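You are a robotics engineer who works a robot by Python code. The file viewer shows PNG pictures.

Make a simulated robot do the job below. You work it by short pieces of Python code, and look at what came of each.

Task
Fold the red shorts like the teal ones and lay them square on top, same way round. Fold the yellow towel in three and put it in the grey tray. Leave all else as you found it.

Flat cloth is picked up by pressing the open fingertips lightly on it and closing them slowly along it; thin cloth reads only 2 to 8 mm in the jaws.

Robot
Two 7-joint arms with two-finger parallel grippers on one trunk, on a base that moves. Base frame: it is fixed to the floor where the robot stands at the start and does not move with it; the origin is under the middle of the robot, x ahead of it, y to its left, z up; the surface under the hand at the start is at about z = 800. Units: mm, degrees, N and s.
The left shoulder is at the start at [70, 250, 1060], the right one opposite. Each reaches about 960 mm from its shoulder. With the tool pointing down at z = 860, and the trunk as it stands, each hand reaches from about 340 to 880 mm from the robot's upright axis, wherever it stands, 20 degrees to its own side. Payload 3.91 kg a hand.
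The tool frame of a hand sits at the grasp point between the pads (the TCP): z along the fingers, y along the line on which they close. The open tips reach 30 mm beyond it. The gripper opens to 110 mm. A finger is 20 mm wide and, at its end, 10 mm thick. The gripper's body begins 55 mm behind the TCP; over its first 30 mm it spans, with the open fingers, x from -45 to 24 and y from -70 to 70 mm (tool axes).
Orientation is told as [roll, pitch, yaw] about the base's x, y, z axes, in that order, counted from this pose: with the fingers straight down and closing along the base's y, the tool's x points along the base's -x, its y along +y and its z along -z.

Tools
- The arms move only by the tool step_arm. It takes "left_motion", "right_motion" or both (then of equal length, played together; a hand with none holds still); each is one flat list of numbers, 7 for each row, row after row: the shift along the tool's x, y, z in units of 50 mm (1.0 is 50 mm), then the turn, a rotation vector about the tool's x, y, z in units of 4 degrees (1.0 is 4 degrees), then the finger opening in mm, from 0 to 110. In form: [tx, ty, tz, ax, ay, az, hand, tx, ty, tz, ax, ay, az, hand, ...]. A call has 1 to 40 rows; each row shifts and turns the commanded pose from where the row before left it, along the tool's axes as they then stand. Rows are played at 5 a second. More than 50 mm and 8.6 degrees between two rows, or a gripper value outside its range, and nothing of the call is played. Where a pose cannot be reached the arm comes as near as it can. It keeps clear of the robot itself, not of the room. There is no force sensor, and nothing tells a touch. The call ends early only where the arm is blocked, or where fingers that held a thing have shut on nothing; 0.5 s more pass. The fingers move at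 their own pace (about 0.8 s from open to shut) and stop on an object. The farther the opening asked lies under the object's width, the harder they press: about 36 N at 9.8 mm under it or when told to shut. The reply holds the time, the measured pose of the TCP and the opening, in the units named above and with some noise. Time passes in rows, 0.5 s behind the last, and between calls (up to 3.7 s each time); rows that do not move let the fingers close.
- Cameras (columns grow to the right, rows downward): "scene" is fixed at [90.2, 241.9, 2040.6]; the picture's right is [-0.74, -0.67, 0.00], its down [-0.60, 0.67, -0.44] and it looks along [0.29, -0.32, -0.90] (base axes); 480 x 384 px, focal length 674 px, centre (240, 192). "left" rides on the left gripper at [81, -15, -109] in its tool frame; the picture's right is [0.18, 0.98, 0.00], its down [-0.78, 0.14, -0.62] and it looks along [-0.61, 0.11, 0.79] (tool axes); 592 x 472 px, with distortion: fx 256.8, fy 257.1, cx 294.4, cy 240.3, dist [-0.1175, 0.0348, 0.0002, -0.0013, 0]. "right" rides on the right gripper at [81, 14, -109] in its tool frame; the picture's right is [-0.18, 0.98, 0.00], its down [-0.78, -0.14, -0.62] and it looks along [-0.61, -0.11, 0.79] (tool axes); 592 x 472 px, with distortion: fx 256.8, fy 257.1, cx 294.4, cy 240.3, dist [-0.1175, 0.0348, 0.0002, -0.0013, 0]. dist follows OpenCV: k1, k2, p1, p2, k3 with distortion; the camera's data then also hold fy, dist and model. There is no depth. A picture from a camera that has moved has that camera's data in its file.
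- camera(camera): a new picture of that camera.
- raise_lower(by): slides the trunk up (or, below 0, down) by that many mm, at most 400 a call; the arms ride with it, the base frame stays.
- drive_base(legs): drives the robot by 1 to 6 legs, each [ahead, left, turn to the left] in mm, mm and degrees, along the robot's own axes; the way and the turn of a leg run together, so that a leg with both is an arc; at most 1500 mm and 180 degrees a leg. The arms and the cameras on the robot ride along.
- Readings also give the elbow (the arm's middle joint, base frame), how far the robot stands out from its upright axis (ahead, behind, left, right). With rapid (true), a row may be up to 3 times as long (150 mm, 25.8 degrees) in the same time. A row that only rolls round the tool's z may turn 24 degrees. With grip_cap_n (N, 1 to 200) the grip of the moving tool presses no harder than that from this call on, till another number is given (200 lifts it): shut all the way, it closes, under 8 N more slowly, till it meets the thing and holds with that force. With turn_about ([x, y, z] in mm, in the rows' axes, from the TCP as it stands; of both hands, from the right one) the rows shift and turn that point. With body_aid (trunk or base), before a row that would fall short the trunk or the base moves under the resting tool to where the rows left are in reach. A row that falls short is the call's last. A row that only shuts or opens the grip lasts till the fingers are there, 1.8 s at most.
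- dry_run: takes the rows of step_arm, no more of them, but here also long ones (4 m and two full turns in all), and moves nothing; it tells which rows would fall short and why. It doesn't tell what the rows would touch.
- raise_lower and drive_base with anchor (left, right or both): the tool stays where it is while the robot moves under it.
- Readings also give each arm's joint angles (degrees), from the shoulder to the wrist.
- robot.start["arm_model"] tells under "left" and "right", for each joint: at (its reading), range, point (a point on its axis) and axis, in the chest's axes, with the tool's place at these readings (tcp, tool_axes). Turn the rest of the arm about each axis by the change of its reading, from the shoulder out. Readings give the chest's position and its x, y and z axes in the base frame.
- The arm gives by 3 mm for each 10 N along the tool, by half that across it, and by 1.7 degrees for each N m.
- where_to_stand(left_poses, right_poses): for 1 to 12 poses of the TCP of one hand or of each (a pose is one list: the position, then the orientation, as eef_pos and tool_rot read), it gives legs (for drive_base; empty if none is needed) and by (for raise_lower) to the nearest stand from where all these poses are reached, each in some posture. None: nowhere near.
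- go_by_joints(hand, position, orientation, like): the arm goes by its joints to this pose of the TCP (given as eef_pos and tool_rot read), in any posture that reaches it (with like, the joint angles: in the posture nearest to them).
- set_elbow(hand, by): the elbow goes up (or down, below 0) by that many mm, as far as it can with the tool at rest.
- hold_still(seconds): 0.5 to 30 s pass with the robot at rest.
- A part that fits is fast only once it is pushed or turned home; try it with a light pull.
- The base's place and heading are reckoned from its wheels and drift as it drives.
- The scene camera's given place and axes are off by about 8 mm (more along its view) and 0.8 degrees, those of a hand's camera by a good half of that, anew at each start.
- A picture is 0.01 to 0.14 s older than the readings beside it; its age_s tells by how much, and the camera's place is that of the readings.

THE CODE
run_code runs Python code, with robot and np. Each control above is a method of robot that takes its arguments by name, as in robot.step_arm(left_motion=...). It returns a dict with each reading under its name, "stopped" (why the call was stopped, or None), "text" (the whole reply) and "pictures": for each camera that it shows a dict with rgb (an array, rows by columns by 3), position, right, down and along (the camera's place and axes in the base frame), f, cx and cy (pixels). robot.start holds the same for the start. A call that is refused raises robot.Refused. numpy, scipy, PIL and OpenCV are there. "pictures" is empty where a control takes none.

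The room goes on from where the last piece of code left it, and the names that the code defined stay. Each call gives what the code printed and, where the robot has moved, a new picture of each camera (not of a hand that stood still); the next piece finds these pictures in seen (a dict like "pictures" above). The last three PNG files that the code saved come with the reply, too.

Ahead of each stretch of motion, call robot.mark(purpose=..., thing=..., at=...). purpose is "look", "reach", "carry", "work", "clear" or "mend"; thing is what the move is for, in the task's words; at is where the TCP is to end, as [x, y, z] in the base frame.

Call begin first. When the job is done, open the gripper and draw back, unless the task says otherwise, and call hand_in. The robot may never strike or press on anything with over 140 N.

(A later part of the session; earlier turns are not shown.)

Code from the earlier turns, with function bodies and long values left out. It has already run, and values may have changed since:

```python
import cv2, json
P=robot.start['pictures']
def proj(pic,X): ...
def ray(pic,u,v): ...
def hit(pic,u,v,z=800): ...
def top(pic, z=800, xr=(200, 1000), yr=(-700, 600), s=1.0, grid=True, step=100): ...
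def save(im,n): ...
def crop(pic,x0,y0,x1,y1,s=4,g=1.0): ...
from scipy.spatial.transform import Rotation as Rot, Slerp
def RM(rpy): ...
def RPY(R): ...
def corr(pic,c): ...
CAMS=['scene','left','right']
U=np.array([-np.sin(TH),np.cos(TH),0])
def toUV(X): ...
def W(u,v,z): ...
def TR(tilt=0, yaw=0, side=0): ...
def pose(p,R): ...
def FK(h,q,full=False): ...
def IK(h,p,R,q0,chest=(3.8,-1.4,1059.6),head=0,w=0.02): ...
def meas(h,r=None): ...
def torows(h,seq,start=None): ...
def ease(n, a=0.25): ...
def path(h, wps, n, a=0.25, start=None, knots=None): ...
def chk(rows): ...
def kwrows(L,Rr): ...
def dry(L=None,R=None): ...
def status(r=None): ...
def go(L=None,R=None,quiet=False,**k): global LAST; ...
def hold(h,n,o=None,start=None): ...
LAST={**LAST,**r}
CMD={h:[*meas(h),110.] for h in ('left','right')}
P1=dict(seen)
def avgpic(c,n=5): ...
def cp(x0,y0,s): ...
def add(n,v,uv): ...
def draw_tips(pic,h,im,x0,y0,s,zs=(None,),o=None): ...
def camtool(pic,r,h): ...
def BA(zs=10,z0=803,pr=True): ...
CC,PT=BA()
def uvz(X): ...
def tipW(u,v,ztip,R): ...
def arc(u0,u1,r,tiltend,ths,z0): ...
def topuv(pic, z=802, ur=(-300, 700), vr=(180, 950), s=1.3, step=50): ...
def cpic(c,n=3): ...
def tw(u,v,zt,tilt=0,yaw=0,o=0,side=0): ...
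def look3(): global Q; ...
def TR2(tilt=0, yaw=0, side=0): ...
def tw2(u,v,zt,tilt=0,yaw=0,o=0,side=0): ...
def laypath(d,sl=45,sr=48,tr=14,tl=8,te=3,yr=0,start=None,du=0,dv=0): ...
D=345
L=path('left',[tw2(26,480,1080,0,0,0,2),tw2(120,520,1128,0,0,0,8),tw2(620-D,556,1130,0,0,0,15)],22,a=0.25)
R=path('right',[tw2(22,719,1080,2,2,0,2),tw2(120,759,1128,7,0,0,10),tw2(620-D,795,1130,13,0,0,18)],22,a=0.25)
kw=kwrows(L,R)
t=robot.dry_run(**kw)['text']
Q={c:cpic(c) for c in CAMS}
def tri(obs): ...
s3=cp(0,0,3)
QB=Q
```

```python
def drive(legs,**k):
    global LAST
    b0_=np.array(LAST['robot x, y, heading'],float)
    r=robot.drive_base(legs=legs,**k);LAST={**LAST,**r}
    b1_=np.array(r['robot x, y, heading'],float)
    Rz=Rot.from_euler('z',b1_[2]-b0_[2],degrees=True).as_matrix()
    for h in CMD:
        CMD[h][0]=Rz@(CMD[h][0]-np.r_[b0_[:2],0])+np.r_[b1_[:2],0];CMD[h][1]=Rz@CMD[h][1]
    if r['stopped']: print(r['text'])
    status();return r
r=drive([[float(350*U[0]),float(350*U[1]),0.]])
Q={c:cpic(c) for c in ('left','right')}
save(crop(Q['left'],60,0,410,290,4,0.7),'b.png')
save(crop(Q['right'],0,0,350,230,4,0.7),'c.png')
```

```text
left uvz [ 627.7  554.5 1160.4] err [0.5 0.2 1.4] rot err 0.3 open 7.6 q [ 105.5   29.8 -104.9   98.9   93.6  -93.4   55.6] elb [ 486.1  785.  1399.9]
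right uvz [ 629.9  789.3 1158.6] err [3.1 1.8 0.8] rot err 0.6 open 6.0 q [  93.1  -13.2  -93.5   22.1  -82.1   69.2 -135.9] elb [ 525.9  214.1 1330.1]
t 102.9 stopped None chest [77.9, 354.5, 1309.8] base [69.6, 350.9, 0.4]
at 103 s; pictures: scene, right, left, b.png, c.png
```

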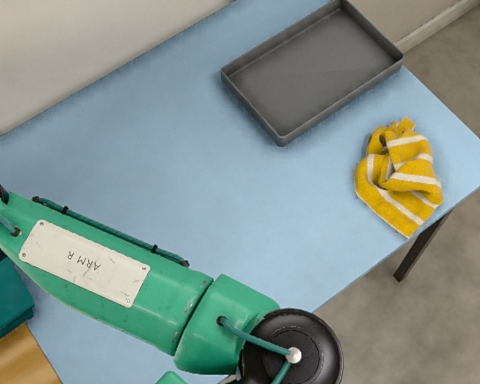

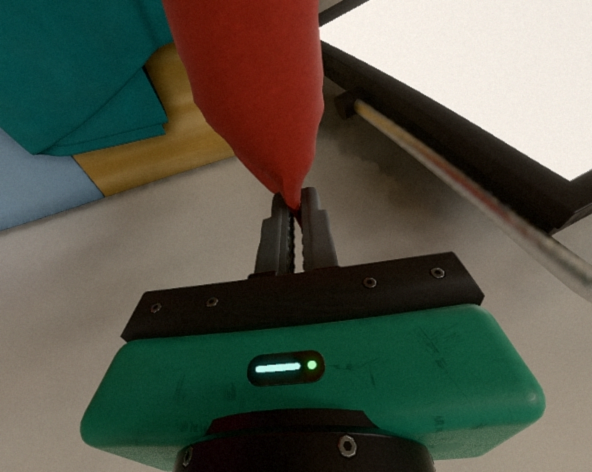

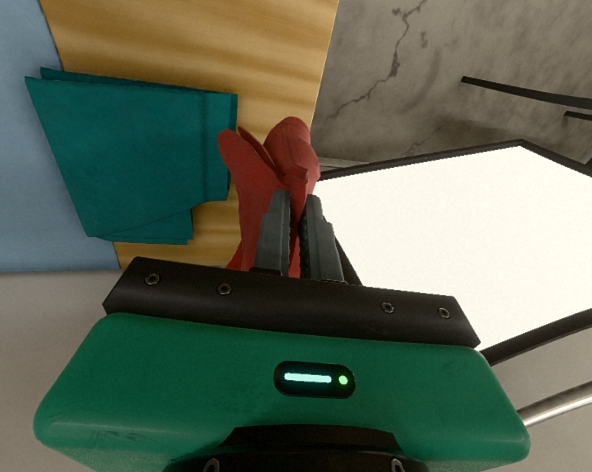

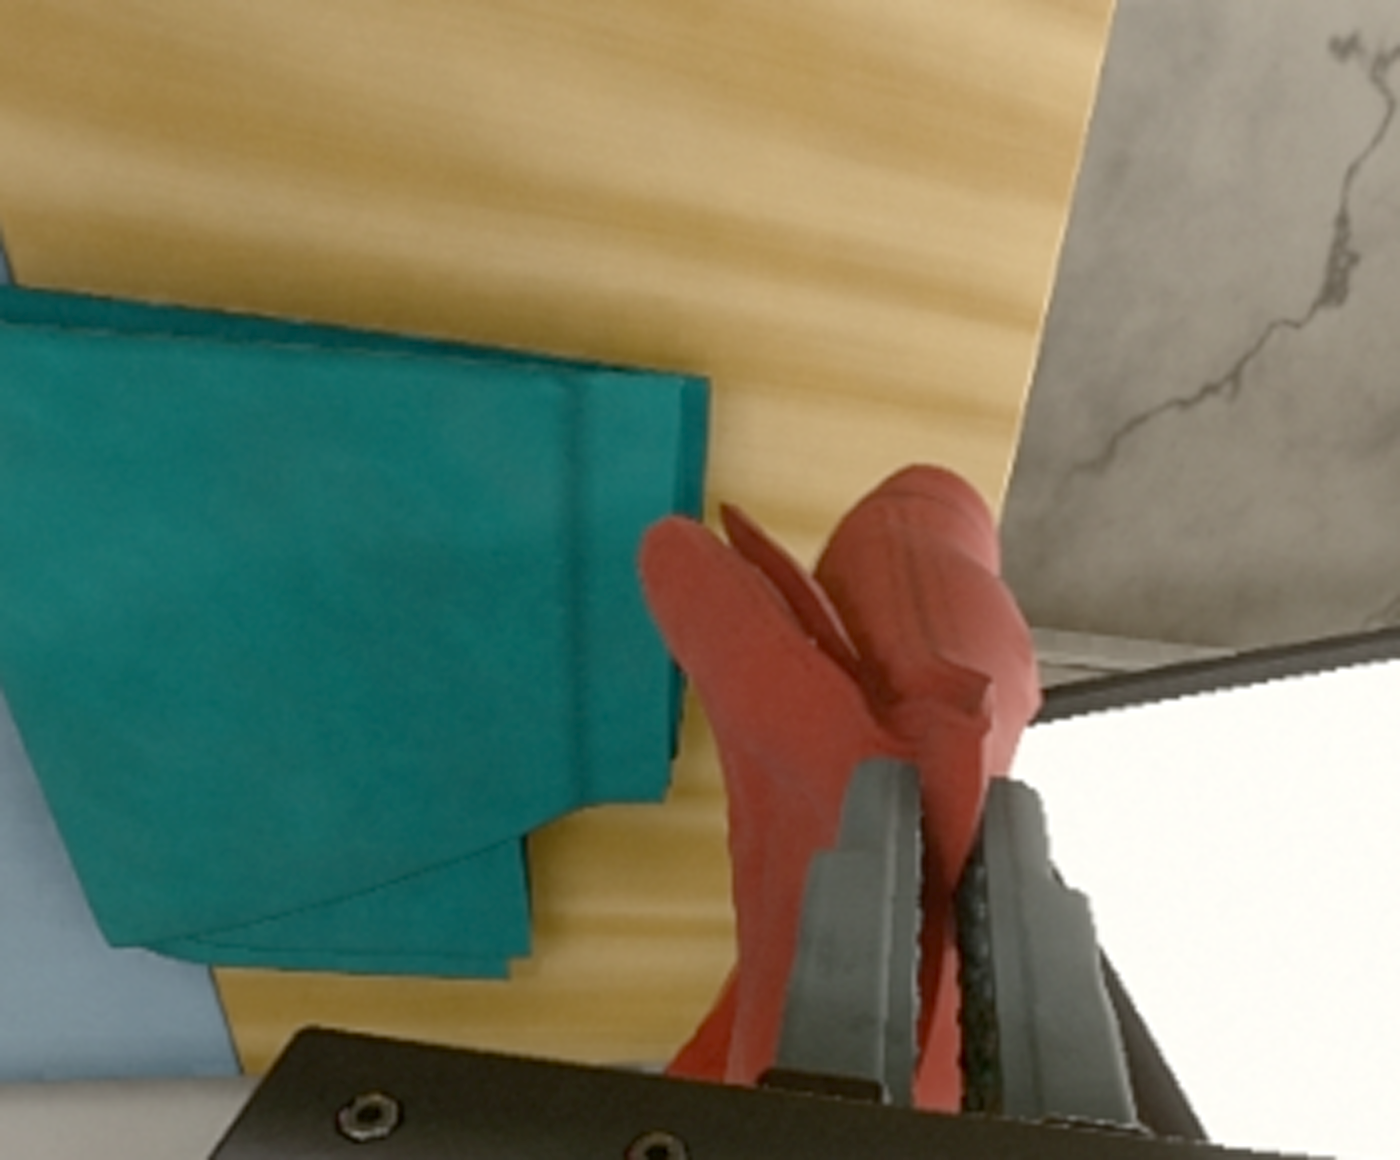

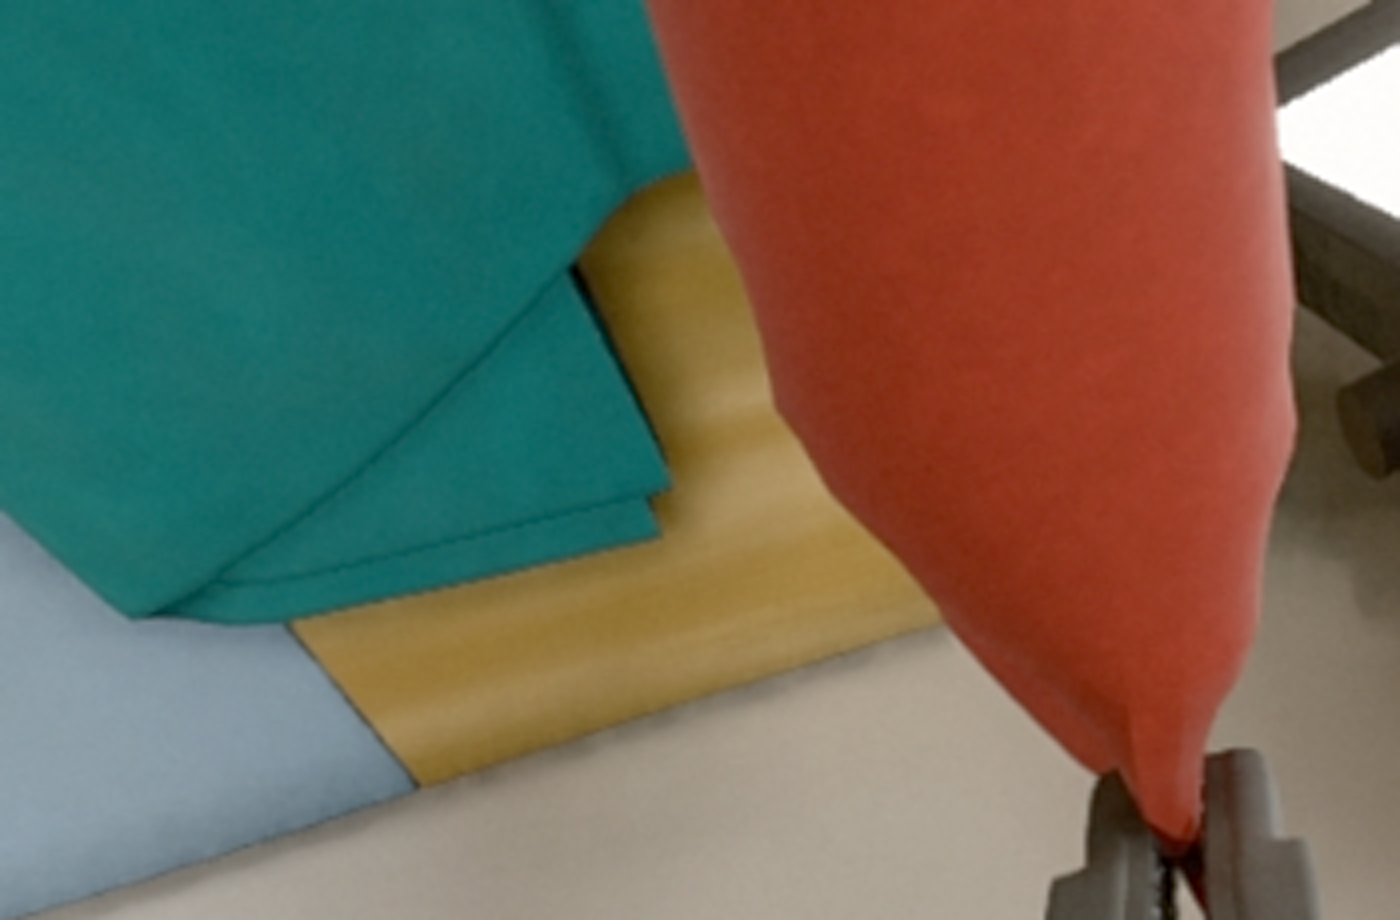

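```python
status()
lb=cp(60,0,4);rb=cp(0,0,4)
for nm,pic,uv,z in [('waist c top',Q['left'],lb(682,378),820),('waist c low',Q['left'],lb(710,378),805),('waist side',Q['left'],lb(664,801),819),('fold far',Q['left'],lb(112,946),816),('hem low',Q['left'],lb(508,977),803),('fold near top',Q['left'],(25,76),825),('fold near low',Q['left'],(39,67),800),('mat far',Q['left'],lb(243,1075),797),
 ('R fold far',Q['right'],rb(133,617),816),('R hem low',Q['right'],rb(661,537),803),('R mat far',Q['right'],rb(420,788),797)]:
    print(nm,uvz(hit(pic,*uv,z=z)))
for nm,l_,r_ in [('fold far',lb(112,946),rb(133,617)),('hem low',lb(508,977),rb(661,537)),('mat far',lb(243,1075),rb(420,788))]:
    X,e=tri([(Q['left'],l_),(Q['right'],r_)]);print('tri',nm,uvz(X),e)
# lamp corners, seen before and after the drive
for nm,a_,b_ in [('lamp top corner',(570,150),(522,140)),('rod end',(503,92),(462,79))]:
    X,e=tri([(QB['left'],a_),(Q['left'],b_)]);print(nm,uvz(X),e)
X,e=tri([(QB['right'],(508,67)),(Q['right'],(345,105))]);print('lamp knob',uvz(X),e)
```

```text
left uvz [ 627.7  554.5 1160.4] err [0.5 0.2 1.4] rot err 0.3 open 7.6 q [ 105.5   29.8 -104.9   98.9   93.6  -93.4   55.6] elb [ 486.1  785.  1399.9]
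right uvz [ 629.9  789.3 1158.6] err [3.1 1.8 0.8] rot err 0.6 open 6.0 q [  93.1  -13.2  -93.5   22.1  -82.1   69.2 -135.9] elb [ 525.9  214.1 1330.1]
t 102.9 stopped None chest [77.9, 354.5, 1309.8] base [69.6, 350.9, 0.4]
waist c top [612.  545.3 820. ]
waist c low [623.9 546.4 805. ]
waist side [611.8 734.5 819. ]
fold far [348.  820.6 816. ]
hem low [530.7 856.3 803. ]
fold near top [352.6 552.5 825. ]
fold near low [358.9 543.5 800. ]
mat far [379.5 929.2 797. ]
R fold far [333.1 830.3 816. ]
R hem low [518.3 866.  803. ]
R mat far [363.6 943.9 797. ]
tri fold far [337.3 829.7 810. ] [6.9, 6.9]
tri hem low [522.8 868.6 791.6] [6.8, 6.8]
tri mat far [366.1 946.4 785.5] [7.9, 7.9]
lamp top corner [1765.6  562.1  546.8] [0.8, 0.8]
rod end [1899.2  398.1  -28.3] [0.9, 0.9]
lamp knob [812.3 870.9 867.4] [0.0, 0.0]
at 103 s; pictures: none, as the robot has not moved
```

```python
def lay(wps,n,vl=558,vr=797,dur=0,S=None,**k):
    S=S or {h:tuple(CMD[h]) for h in CMD}
    l=path('left',[tw2(u,vl,z,8*f,0,0,15+27*f) for u,z,f in wps],n,start=S['left'],**k)
    r_=path('right',[tw2(u+dur,vr,z,13*(1-f)+6*f,-3*f,0,18+26*f) for u,z,f in wps],n,start=S['right'],**k)
    return l,r_
L,R=lay([(626,1045,.03),(612,1008,.1),(540,985,.32),(482,937,.58),(425,890,.8)],26,dur=-4,a=0.15)
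l2,r2=lay([(366,848,1)],6,dur=-4,S={'left':L[-1],'right':R[-1]})
t=robot.dry_run(**kwrows(L+l2,R+r2))['text'];print({k:chk(v) for k,v in kwrows(L,R).items()},t)
t1=robot.dry_run(**kwrows(L,R))['text']
if 'every row is in reach' in t1:
    robot.mark(purpose="carry",thing="red shorts",at=[float(x) for x in l2[-1][0]])
    r=go(L,R)
    Q={c:cpic(c) for c in CAMS}
    save(crop(Q['left'],0,0,592,330,2.5,0.7),'b.png');save(crop(Q['right'],0,0,592,330,2.5,0.7),'c.png')
```

```text
{'left_motion': (26, np.float64(17.6), np.float64(1.5)), 'right_motion': (26, np.float64(17.6), np.float64(1.4))} every row is in reach
left uvz [406.8 554.4 915.3] err [-0.9 -0.1  1.4] rot err 0.5 open 7.4 q [  82.1  -11.6 -119.3   70.7   76.   -95.1   77.6] elb [ 524.1  505.  1247. ]
right uvz [400.4 793.7 914.9] err [ 0.1 -2.   1.7] rot err 0.5 open 5.9 q [  67.3   23.4  -84.    53.2  -74.4   45.9 -154. ] elb [ 488.1  -37.  1166.8]
t 113.0 stopped None chest [77.5, 351.0, 1309.8] base [69.6, 350.7, 0.4]
at 113 s; pictures: scene, right, left, b.png, c.png
```

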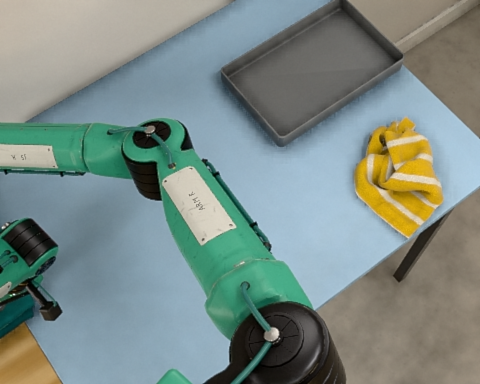

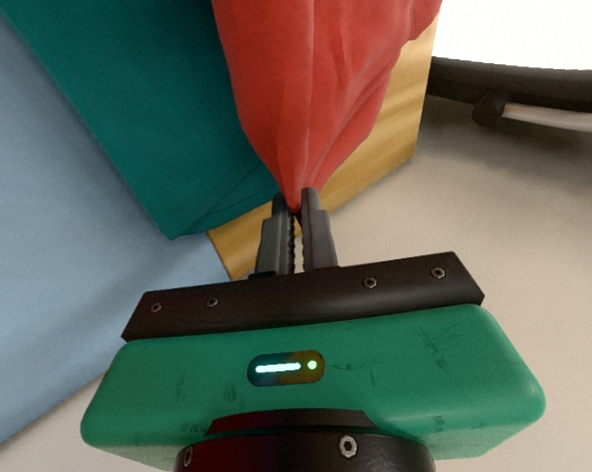

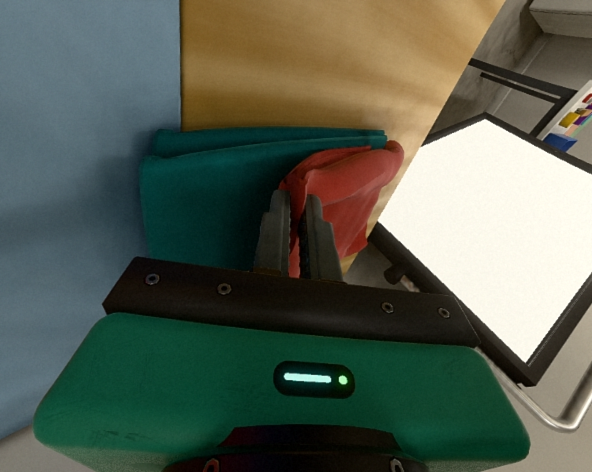

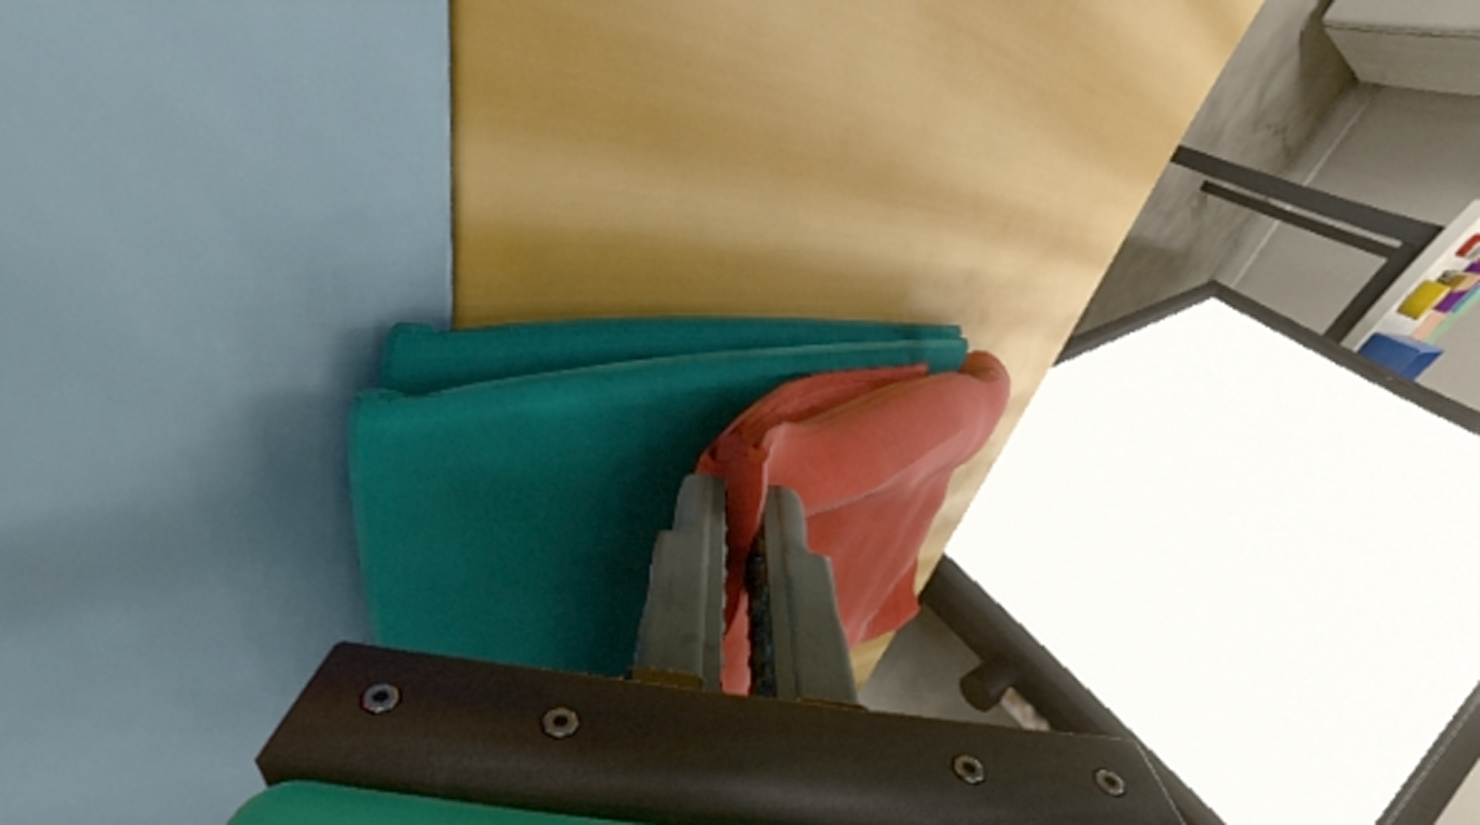

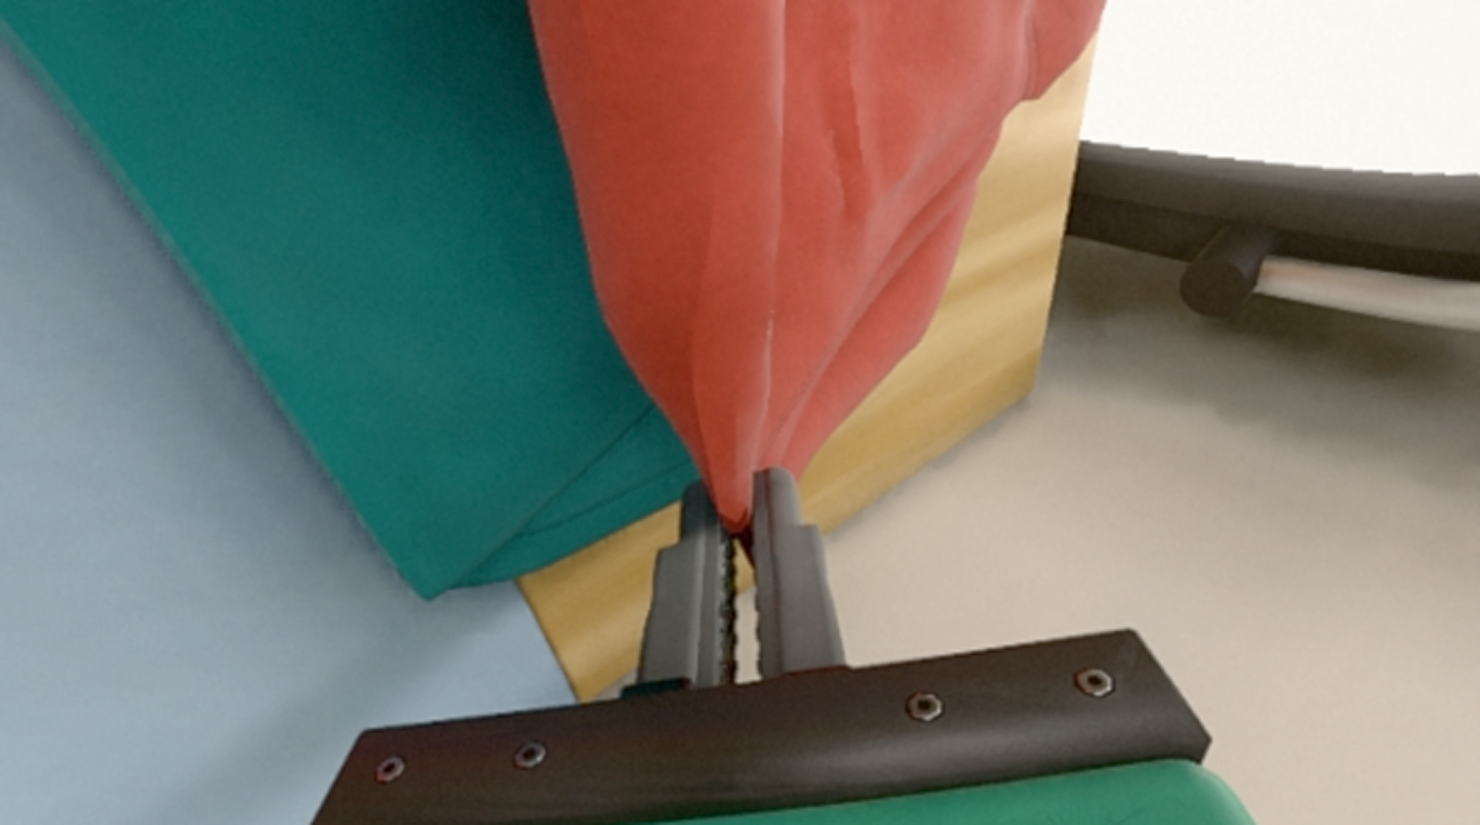

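```python
c25=cp(0,0,2.5)
for nm,h,uv,z in [('teal near top','left',(353,394),825),('teal near low','left',(392,326),805),('teal fold mid','left',(372,640),820),('teal waist top','left',(967,340),816),('teal waist low','left',(961,326),803),('teal top edge','left',(650,360),823),('red hem corner','left',(929,366),825),('red leg edge','left',(800,379),828),('red waist','left',(1003,362),825),('red waist far','left',(919,612),825),('mat','left',(453,328),799),
 ('teal fold far','right',(428,601),816),('teal fold mid','right',(30,70),822),('mat far','right',(581,700),797),('mat/teal','right',(520,578),799),('red waist side','right',(1040,98),835)]:
    print(nm,uvz(hit(Q[h],*c25(*uv),z=z)))
save(crop(Q['left'],240,110,440,270,7,0.7),'b.png')
```

```text
teal near top [350.4 551.5 825. ]
teal near low [365.  543.4 805. ]
teal fold mid [344.  644.6 820. ]
teal waist top [615.5 548.9 816. ]
teal waist low [626.2 547.8 803. ]
teal top edge [436.  549.6 823. ]
red hem corner [580.1 556.9 825. ]
red leg edge [498.8 557.5 828. ]
red waist [641.9 556.5 825. ]
red waist far [711.4 765.3 825. ]
mat [382.9 547.5 799. ]
teal fold far [342.9 828.7 816. ]
teal fold mid [338.3 690.  822. ]
mat far [374.2 936.3 797. ]
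mat/teal [375.3 853.5 799. ]
red waist side [634.6 744.1 835. ]
at 113 s; pictures: b.png
```

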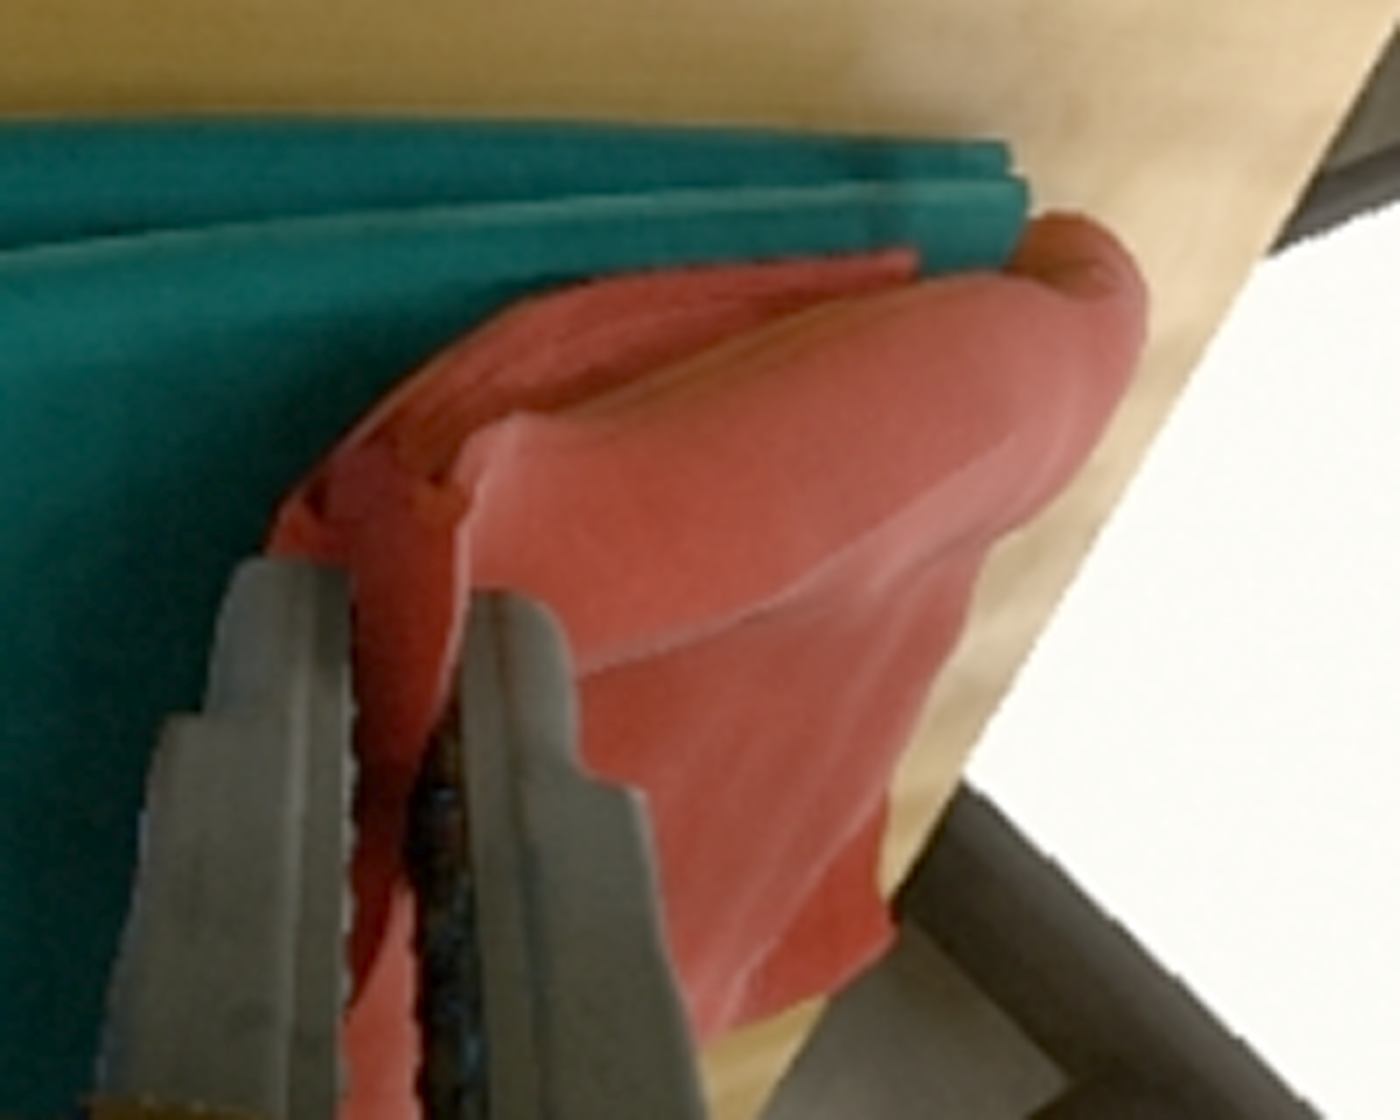

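```python
L=path('left',[tw2(392,556,862,7,0,0,40),tw2(365,555,845,8,0,0,42)],7)
R=path('right',[tw2(386,800,858,7,-3,0,42),tw2(359,802,839,6,-3,0,44)],7)
L+=hold('left',4,28,start=L[-1]);R+=hold('right',4,28,start=R[-1])
Lb=path('left',[tw2(352,553,866,8,0,28,40),tw2(345,548,905,6,0,34,28),tw2(370,540,990,0,0,50,8)],11,start=L[-1])
Rb=path('right',[tw2(345,801,860,6,-3,28,42),tw2(335,795,900,6,-2,34,30),tw2(330,770,990,4,0,50,12)],11,start=R[-1])
t=robot.dry_run(**kwrows(L+Lb,R+Rb))['text'];print({k:chk(v) for k,v in kwrows(L+Lb,R+Rb).items()},t)
if 'every row is in reach' in t:
    r=go(L,R)
    robot.mark(purpose="clear",thing="red shorts",at=[float(x) for x in Lb[-1][0]])
    r=go(Lb,Rb)
    Q={c:cpic(c) for c in CAMS}
    save(crop(Q['left'],100,0,592,330,3,0.7),'b.png');save(crop(Q['right'],100,0,592,330,3,0.7),'c.png')
```

```text
{'left_motion': (22, np.float64(21.2), np.float64(4.3)), 'right_motion': (22, np.float64(21.6), np.float64(4.1))} every row is in reach
left uvz [344.3 550.9 869.5] err [-1.1 -0.4  2.4] rot err 0.5 open 28.5 q [  70.   -22.6 -117.4   51.8   65.6 -101.2   73.9] elb [ 479.   433.1 1177. ]
right uvz [336.1 798.6 861.8] err [-0.5 -2.2  1.3] rot err 0.4 open 28.2 q [  59.6   25.3  -75.6   45.4  -65.8   48.4 -171.7] elb [ 463.   -50.9 1126. ]
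t 125.5 stopped None chest [76.9, 350.3, 1309.1] base [69.6, 350.7, 0.4]
left uvz [ 366.7  538.7 1020.7] err [-1.1  1.1  1. ] rot err 0.1 open 50.5 q [ 79.2   1.8 -91.8  85.8  76.9 -94.7  73. ] elb [ 534.  595. 1234.]
right uvz [ 322.5  766.9 1020.8] err [-1.3 -1.   1.5] rot err 0.6 open 50.2 q [  83.9   30.9  -94.8   69.9  -88.1   68.6 -130.3] elb [ 492.9  -85.  1270.1]
t 128.8 stopped None chest [77.3, 351.0, 1309.1] base [69.6, 350.7, 0.4]
at 129 s; pictures: scene, right, left, b.png, c.png
```

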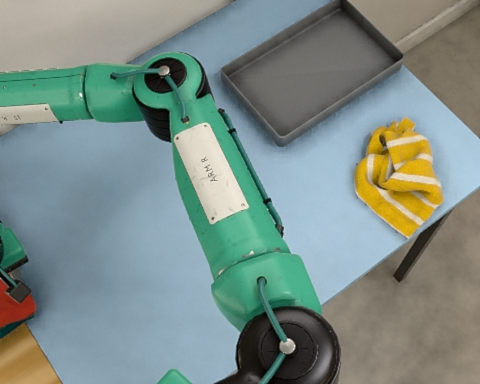

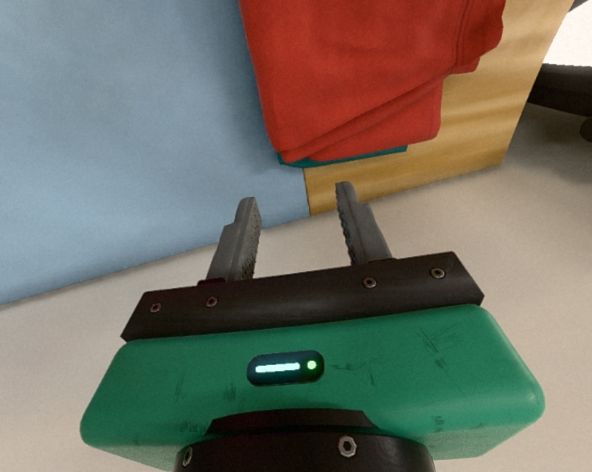

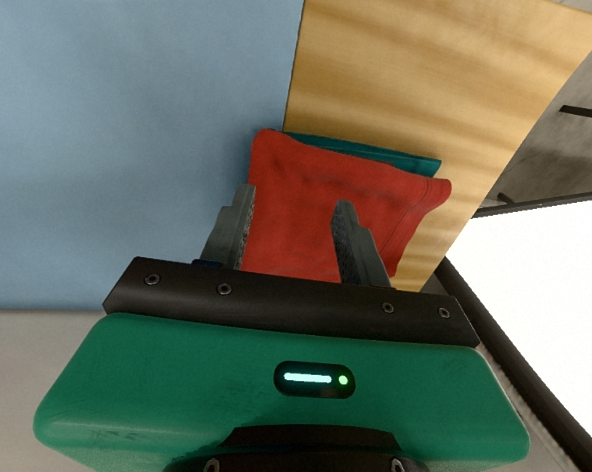

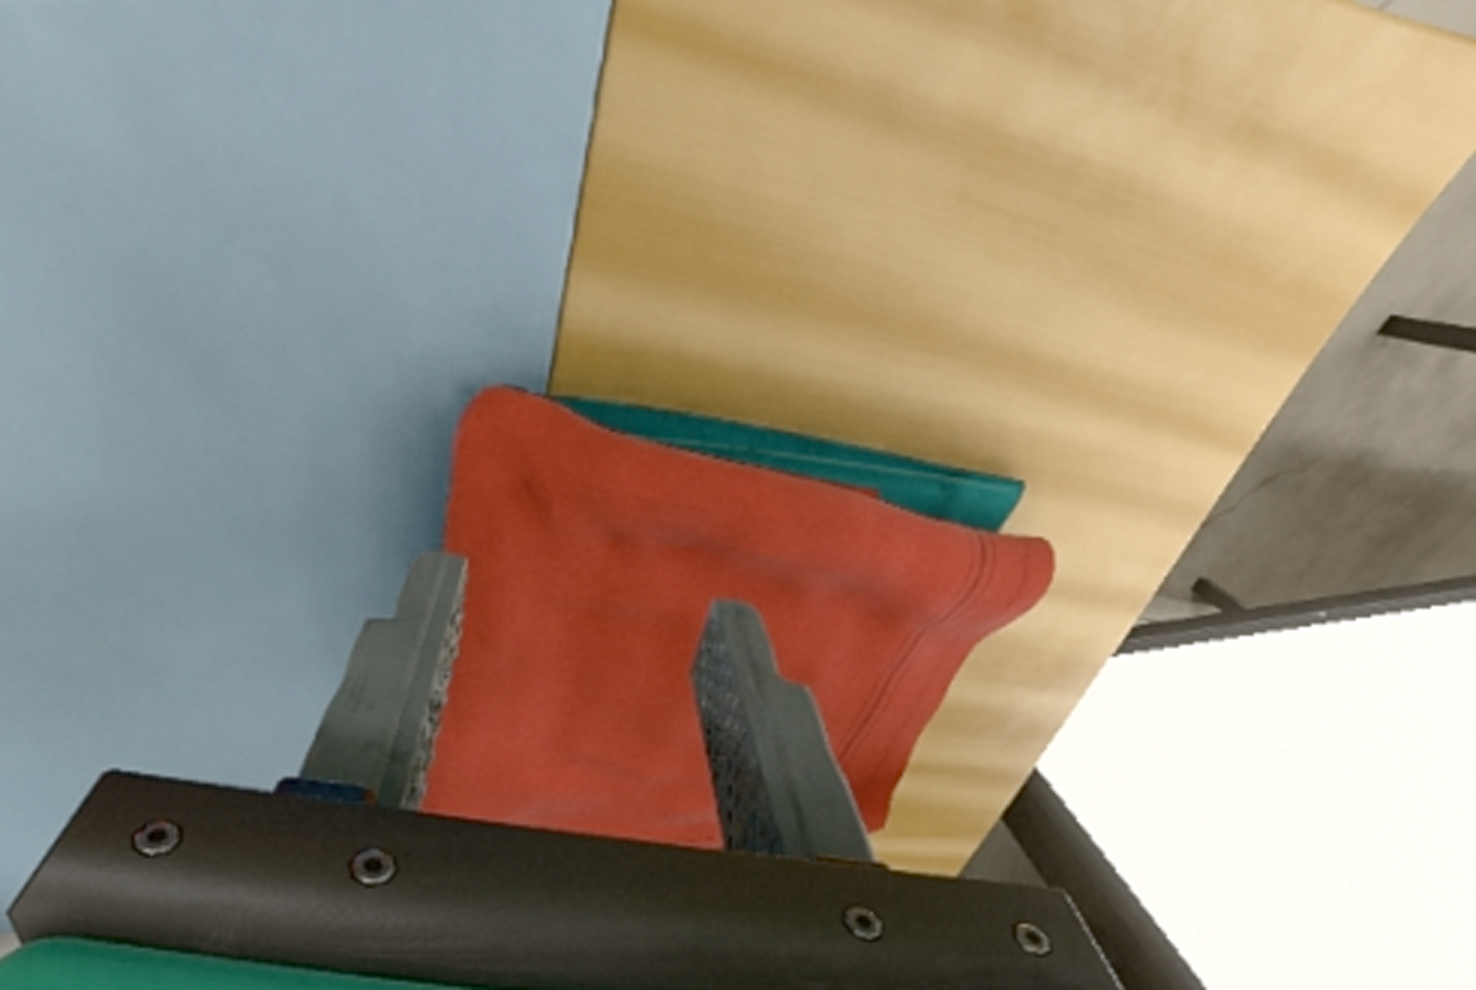

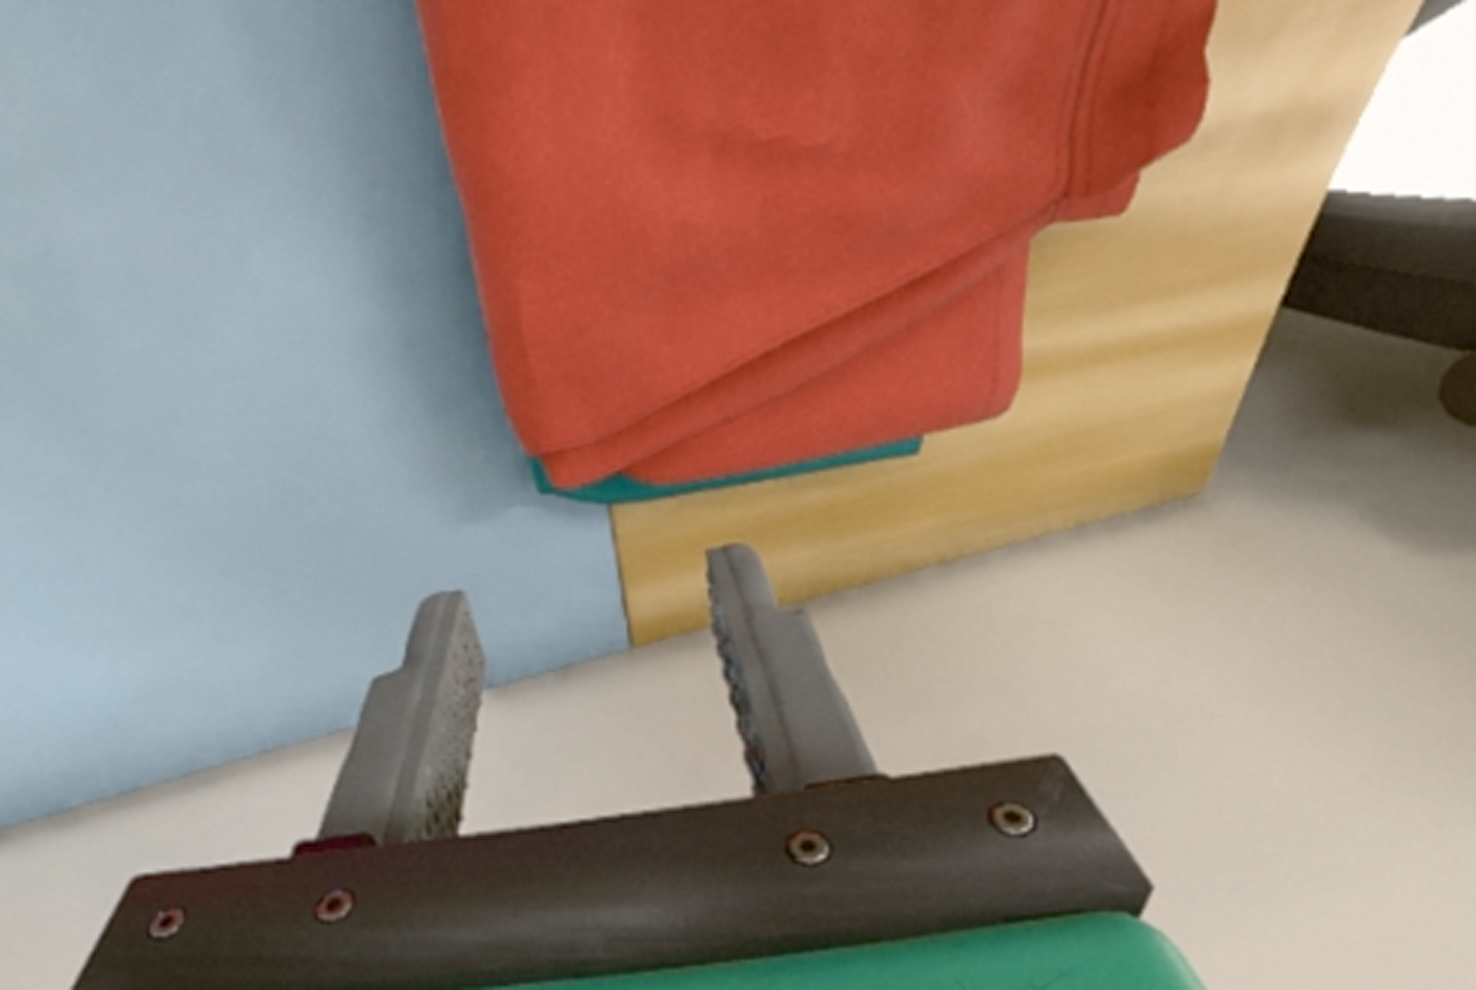

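```python
def outline(im,pts,ur,vr,s,col=(0,255,255)):
    q=np.array([[(ur[1]-u)*s,(vr[1]-v)*s] for u,v in pts]).round().astype(np.int32);cv2.polylines(im,[q],True,col,1);return im
TE=np.array([(348,548),(618,546),(613,735),(572,735),(545,756),(540,845),(531,856),(365,843),(346,821)])
ur=(280,720);vr=(500,920)
a_=outline(topuv(Q['left'],z=835,ur=ur,vr=vr,s=1.7),TE,ur,vr,1.7)
b_=outline(topuv(Q['right'],z=830,ur=ur,vr=vr,s=1.7),TE+[-5,7],ur,vr,1.7)
save(np.hstack([a_,b_]),'a.png')
c3=cp(100,0,3)
for nm,h,uv,z in [('red fold near','left',(478,390),845),('red waist near','left',(1050,545),835),('teal waist near','left',(1024,481),818),('red hem inner','left',(880,490),825),('red fold far','right',(555,486),828),('red hem outer','right',(1012,408),818),('red waist side low','right',(1125,213),828),('red waist edge','right',(1205,130),828),('teal hem','right',(920,452),802)]:
    print(nm,uvz(hit(Q[h],*c3(*uv),z=z)))
```

```text
red fold near [351.9 534.3 845. ]
red waist near [628.7 564.8 835. ]
teal waist near [611.3 541.9 818. ]
red hem inner [533.5 555.8 825. ]
red fold far [343.8 817.4 828. ]
red hem outer [569.9 839.8 818. ]
red waist side low [601.3 759.3 828. ]
red waist edge [629.8 735.6 828. ]
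teal hem [531.8 860.2 802. ]
at 129 s; pictures: a.png
```

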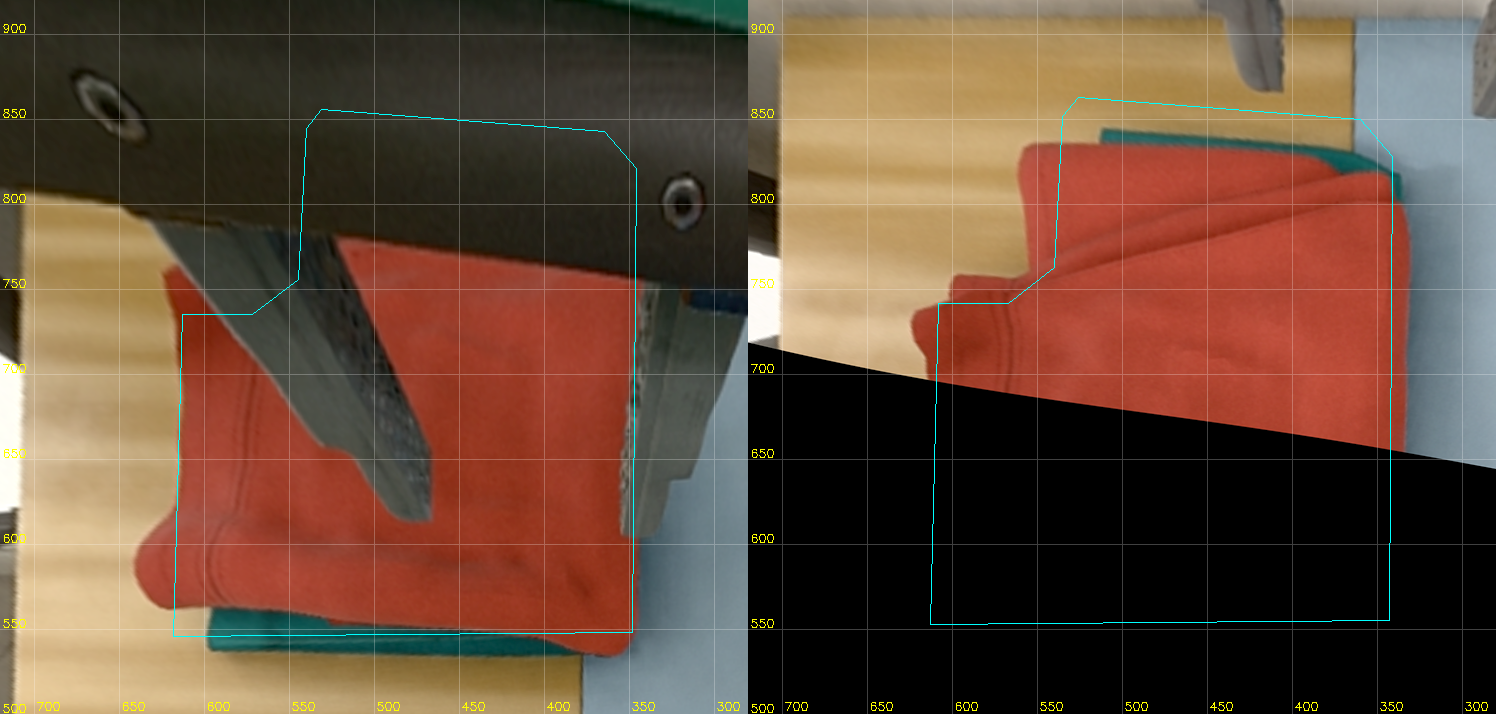

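```python
ST=cpic('scene',8)
save(cv2.resize(ST['rgb'][105:250,340:460],None,fx=9,fy=9,interpolation=cv2.INTER_LANCZOS4),'a.png')
save(cv2.resize(P1['right']['rgb'][0:105,175:305],None,fx=9,fy=9,interpolation=cv2.INTER_LANCZOS4),'b.png')
save(cv2.resize(P['right']['rgb'][0:135,100:305],None,fx=6.5,fy=6.5,interpolation=cv2.INTER_LANCZOS4),'c.png')
r0=corr(P['right'],CC['right']);r1=corr(P1['right'],CC['right'])
# tray corners
for nm,s_,r_ in [('near left rim',(280,139),(314,138)),('far left rim',(222,69),(309,214)),('near right rim',(403,56),(161,138)),('far right rim',(341,-1),(180,213))]:
    X,e=tri([(ST,s_),(r1,r_)]);print(nm,uvz(X),e)
```

```text
near left rim [-240.8  543.3  828. ] [4.0, 4.0]
far left rim [-243.5  746.7  834.9] [10.6, 10.6]
near right rim [-559.6  526.8  875.8] [1.8, 1.8]
far right rim [-615.3  774.3  784.1] [5.6, 5.6]
at 129 s; pictures: a.png, b.png, c.png
```

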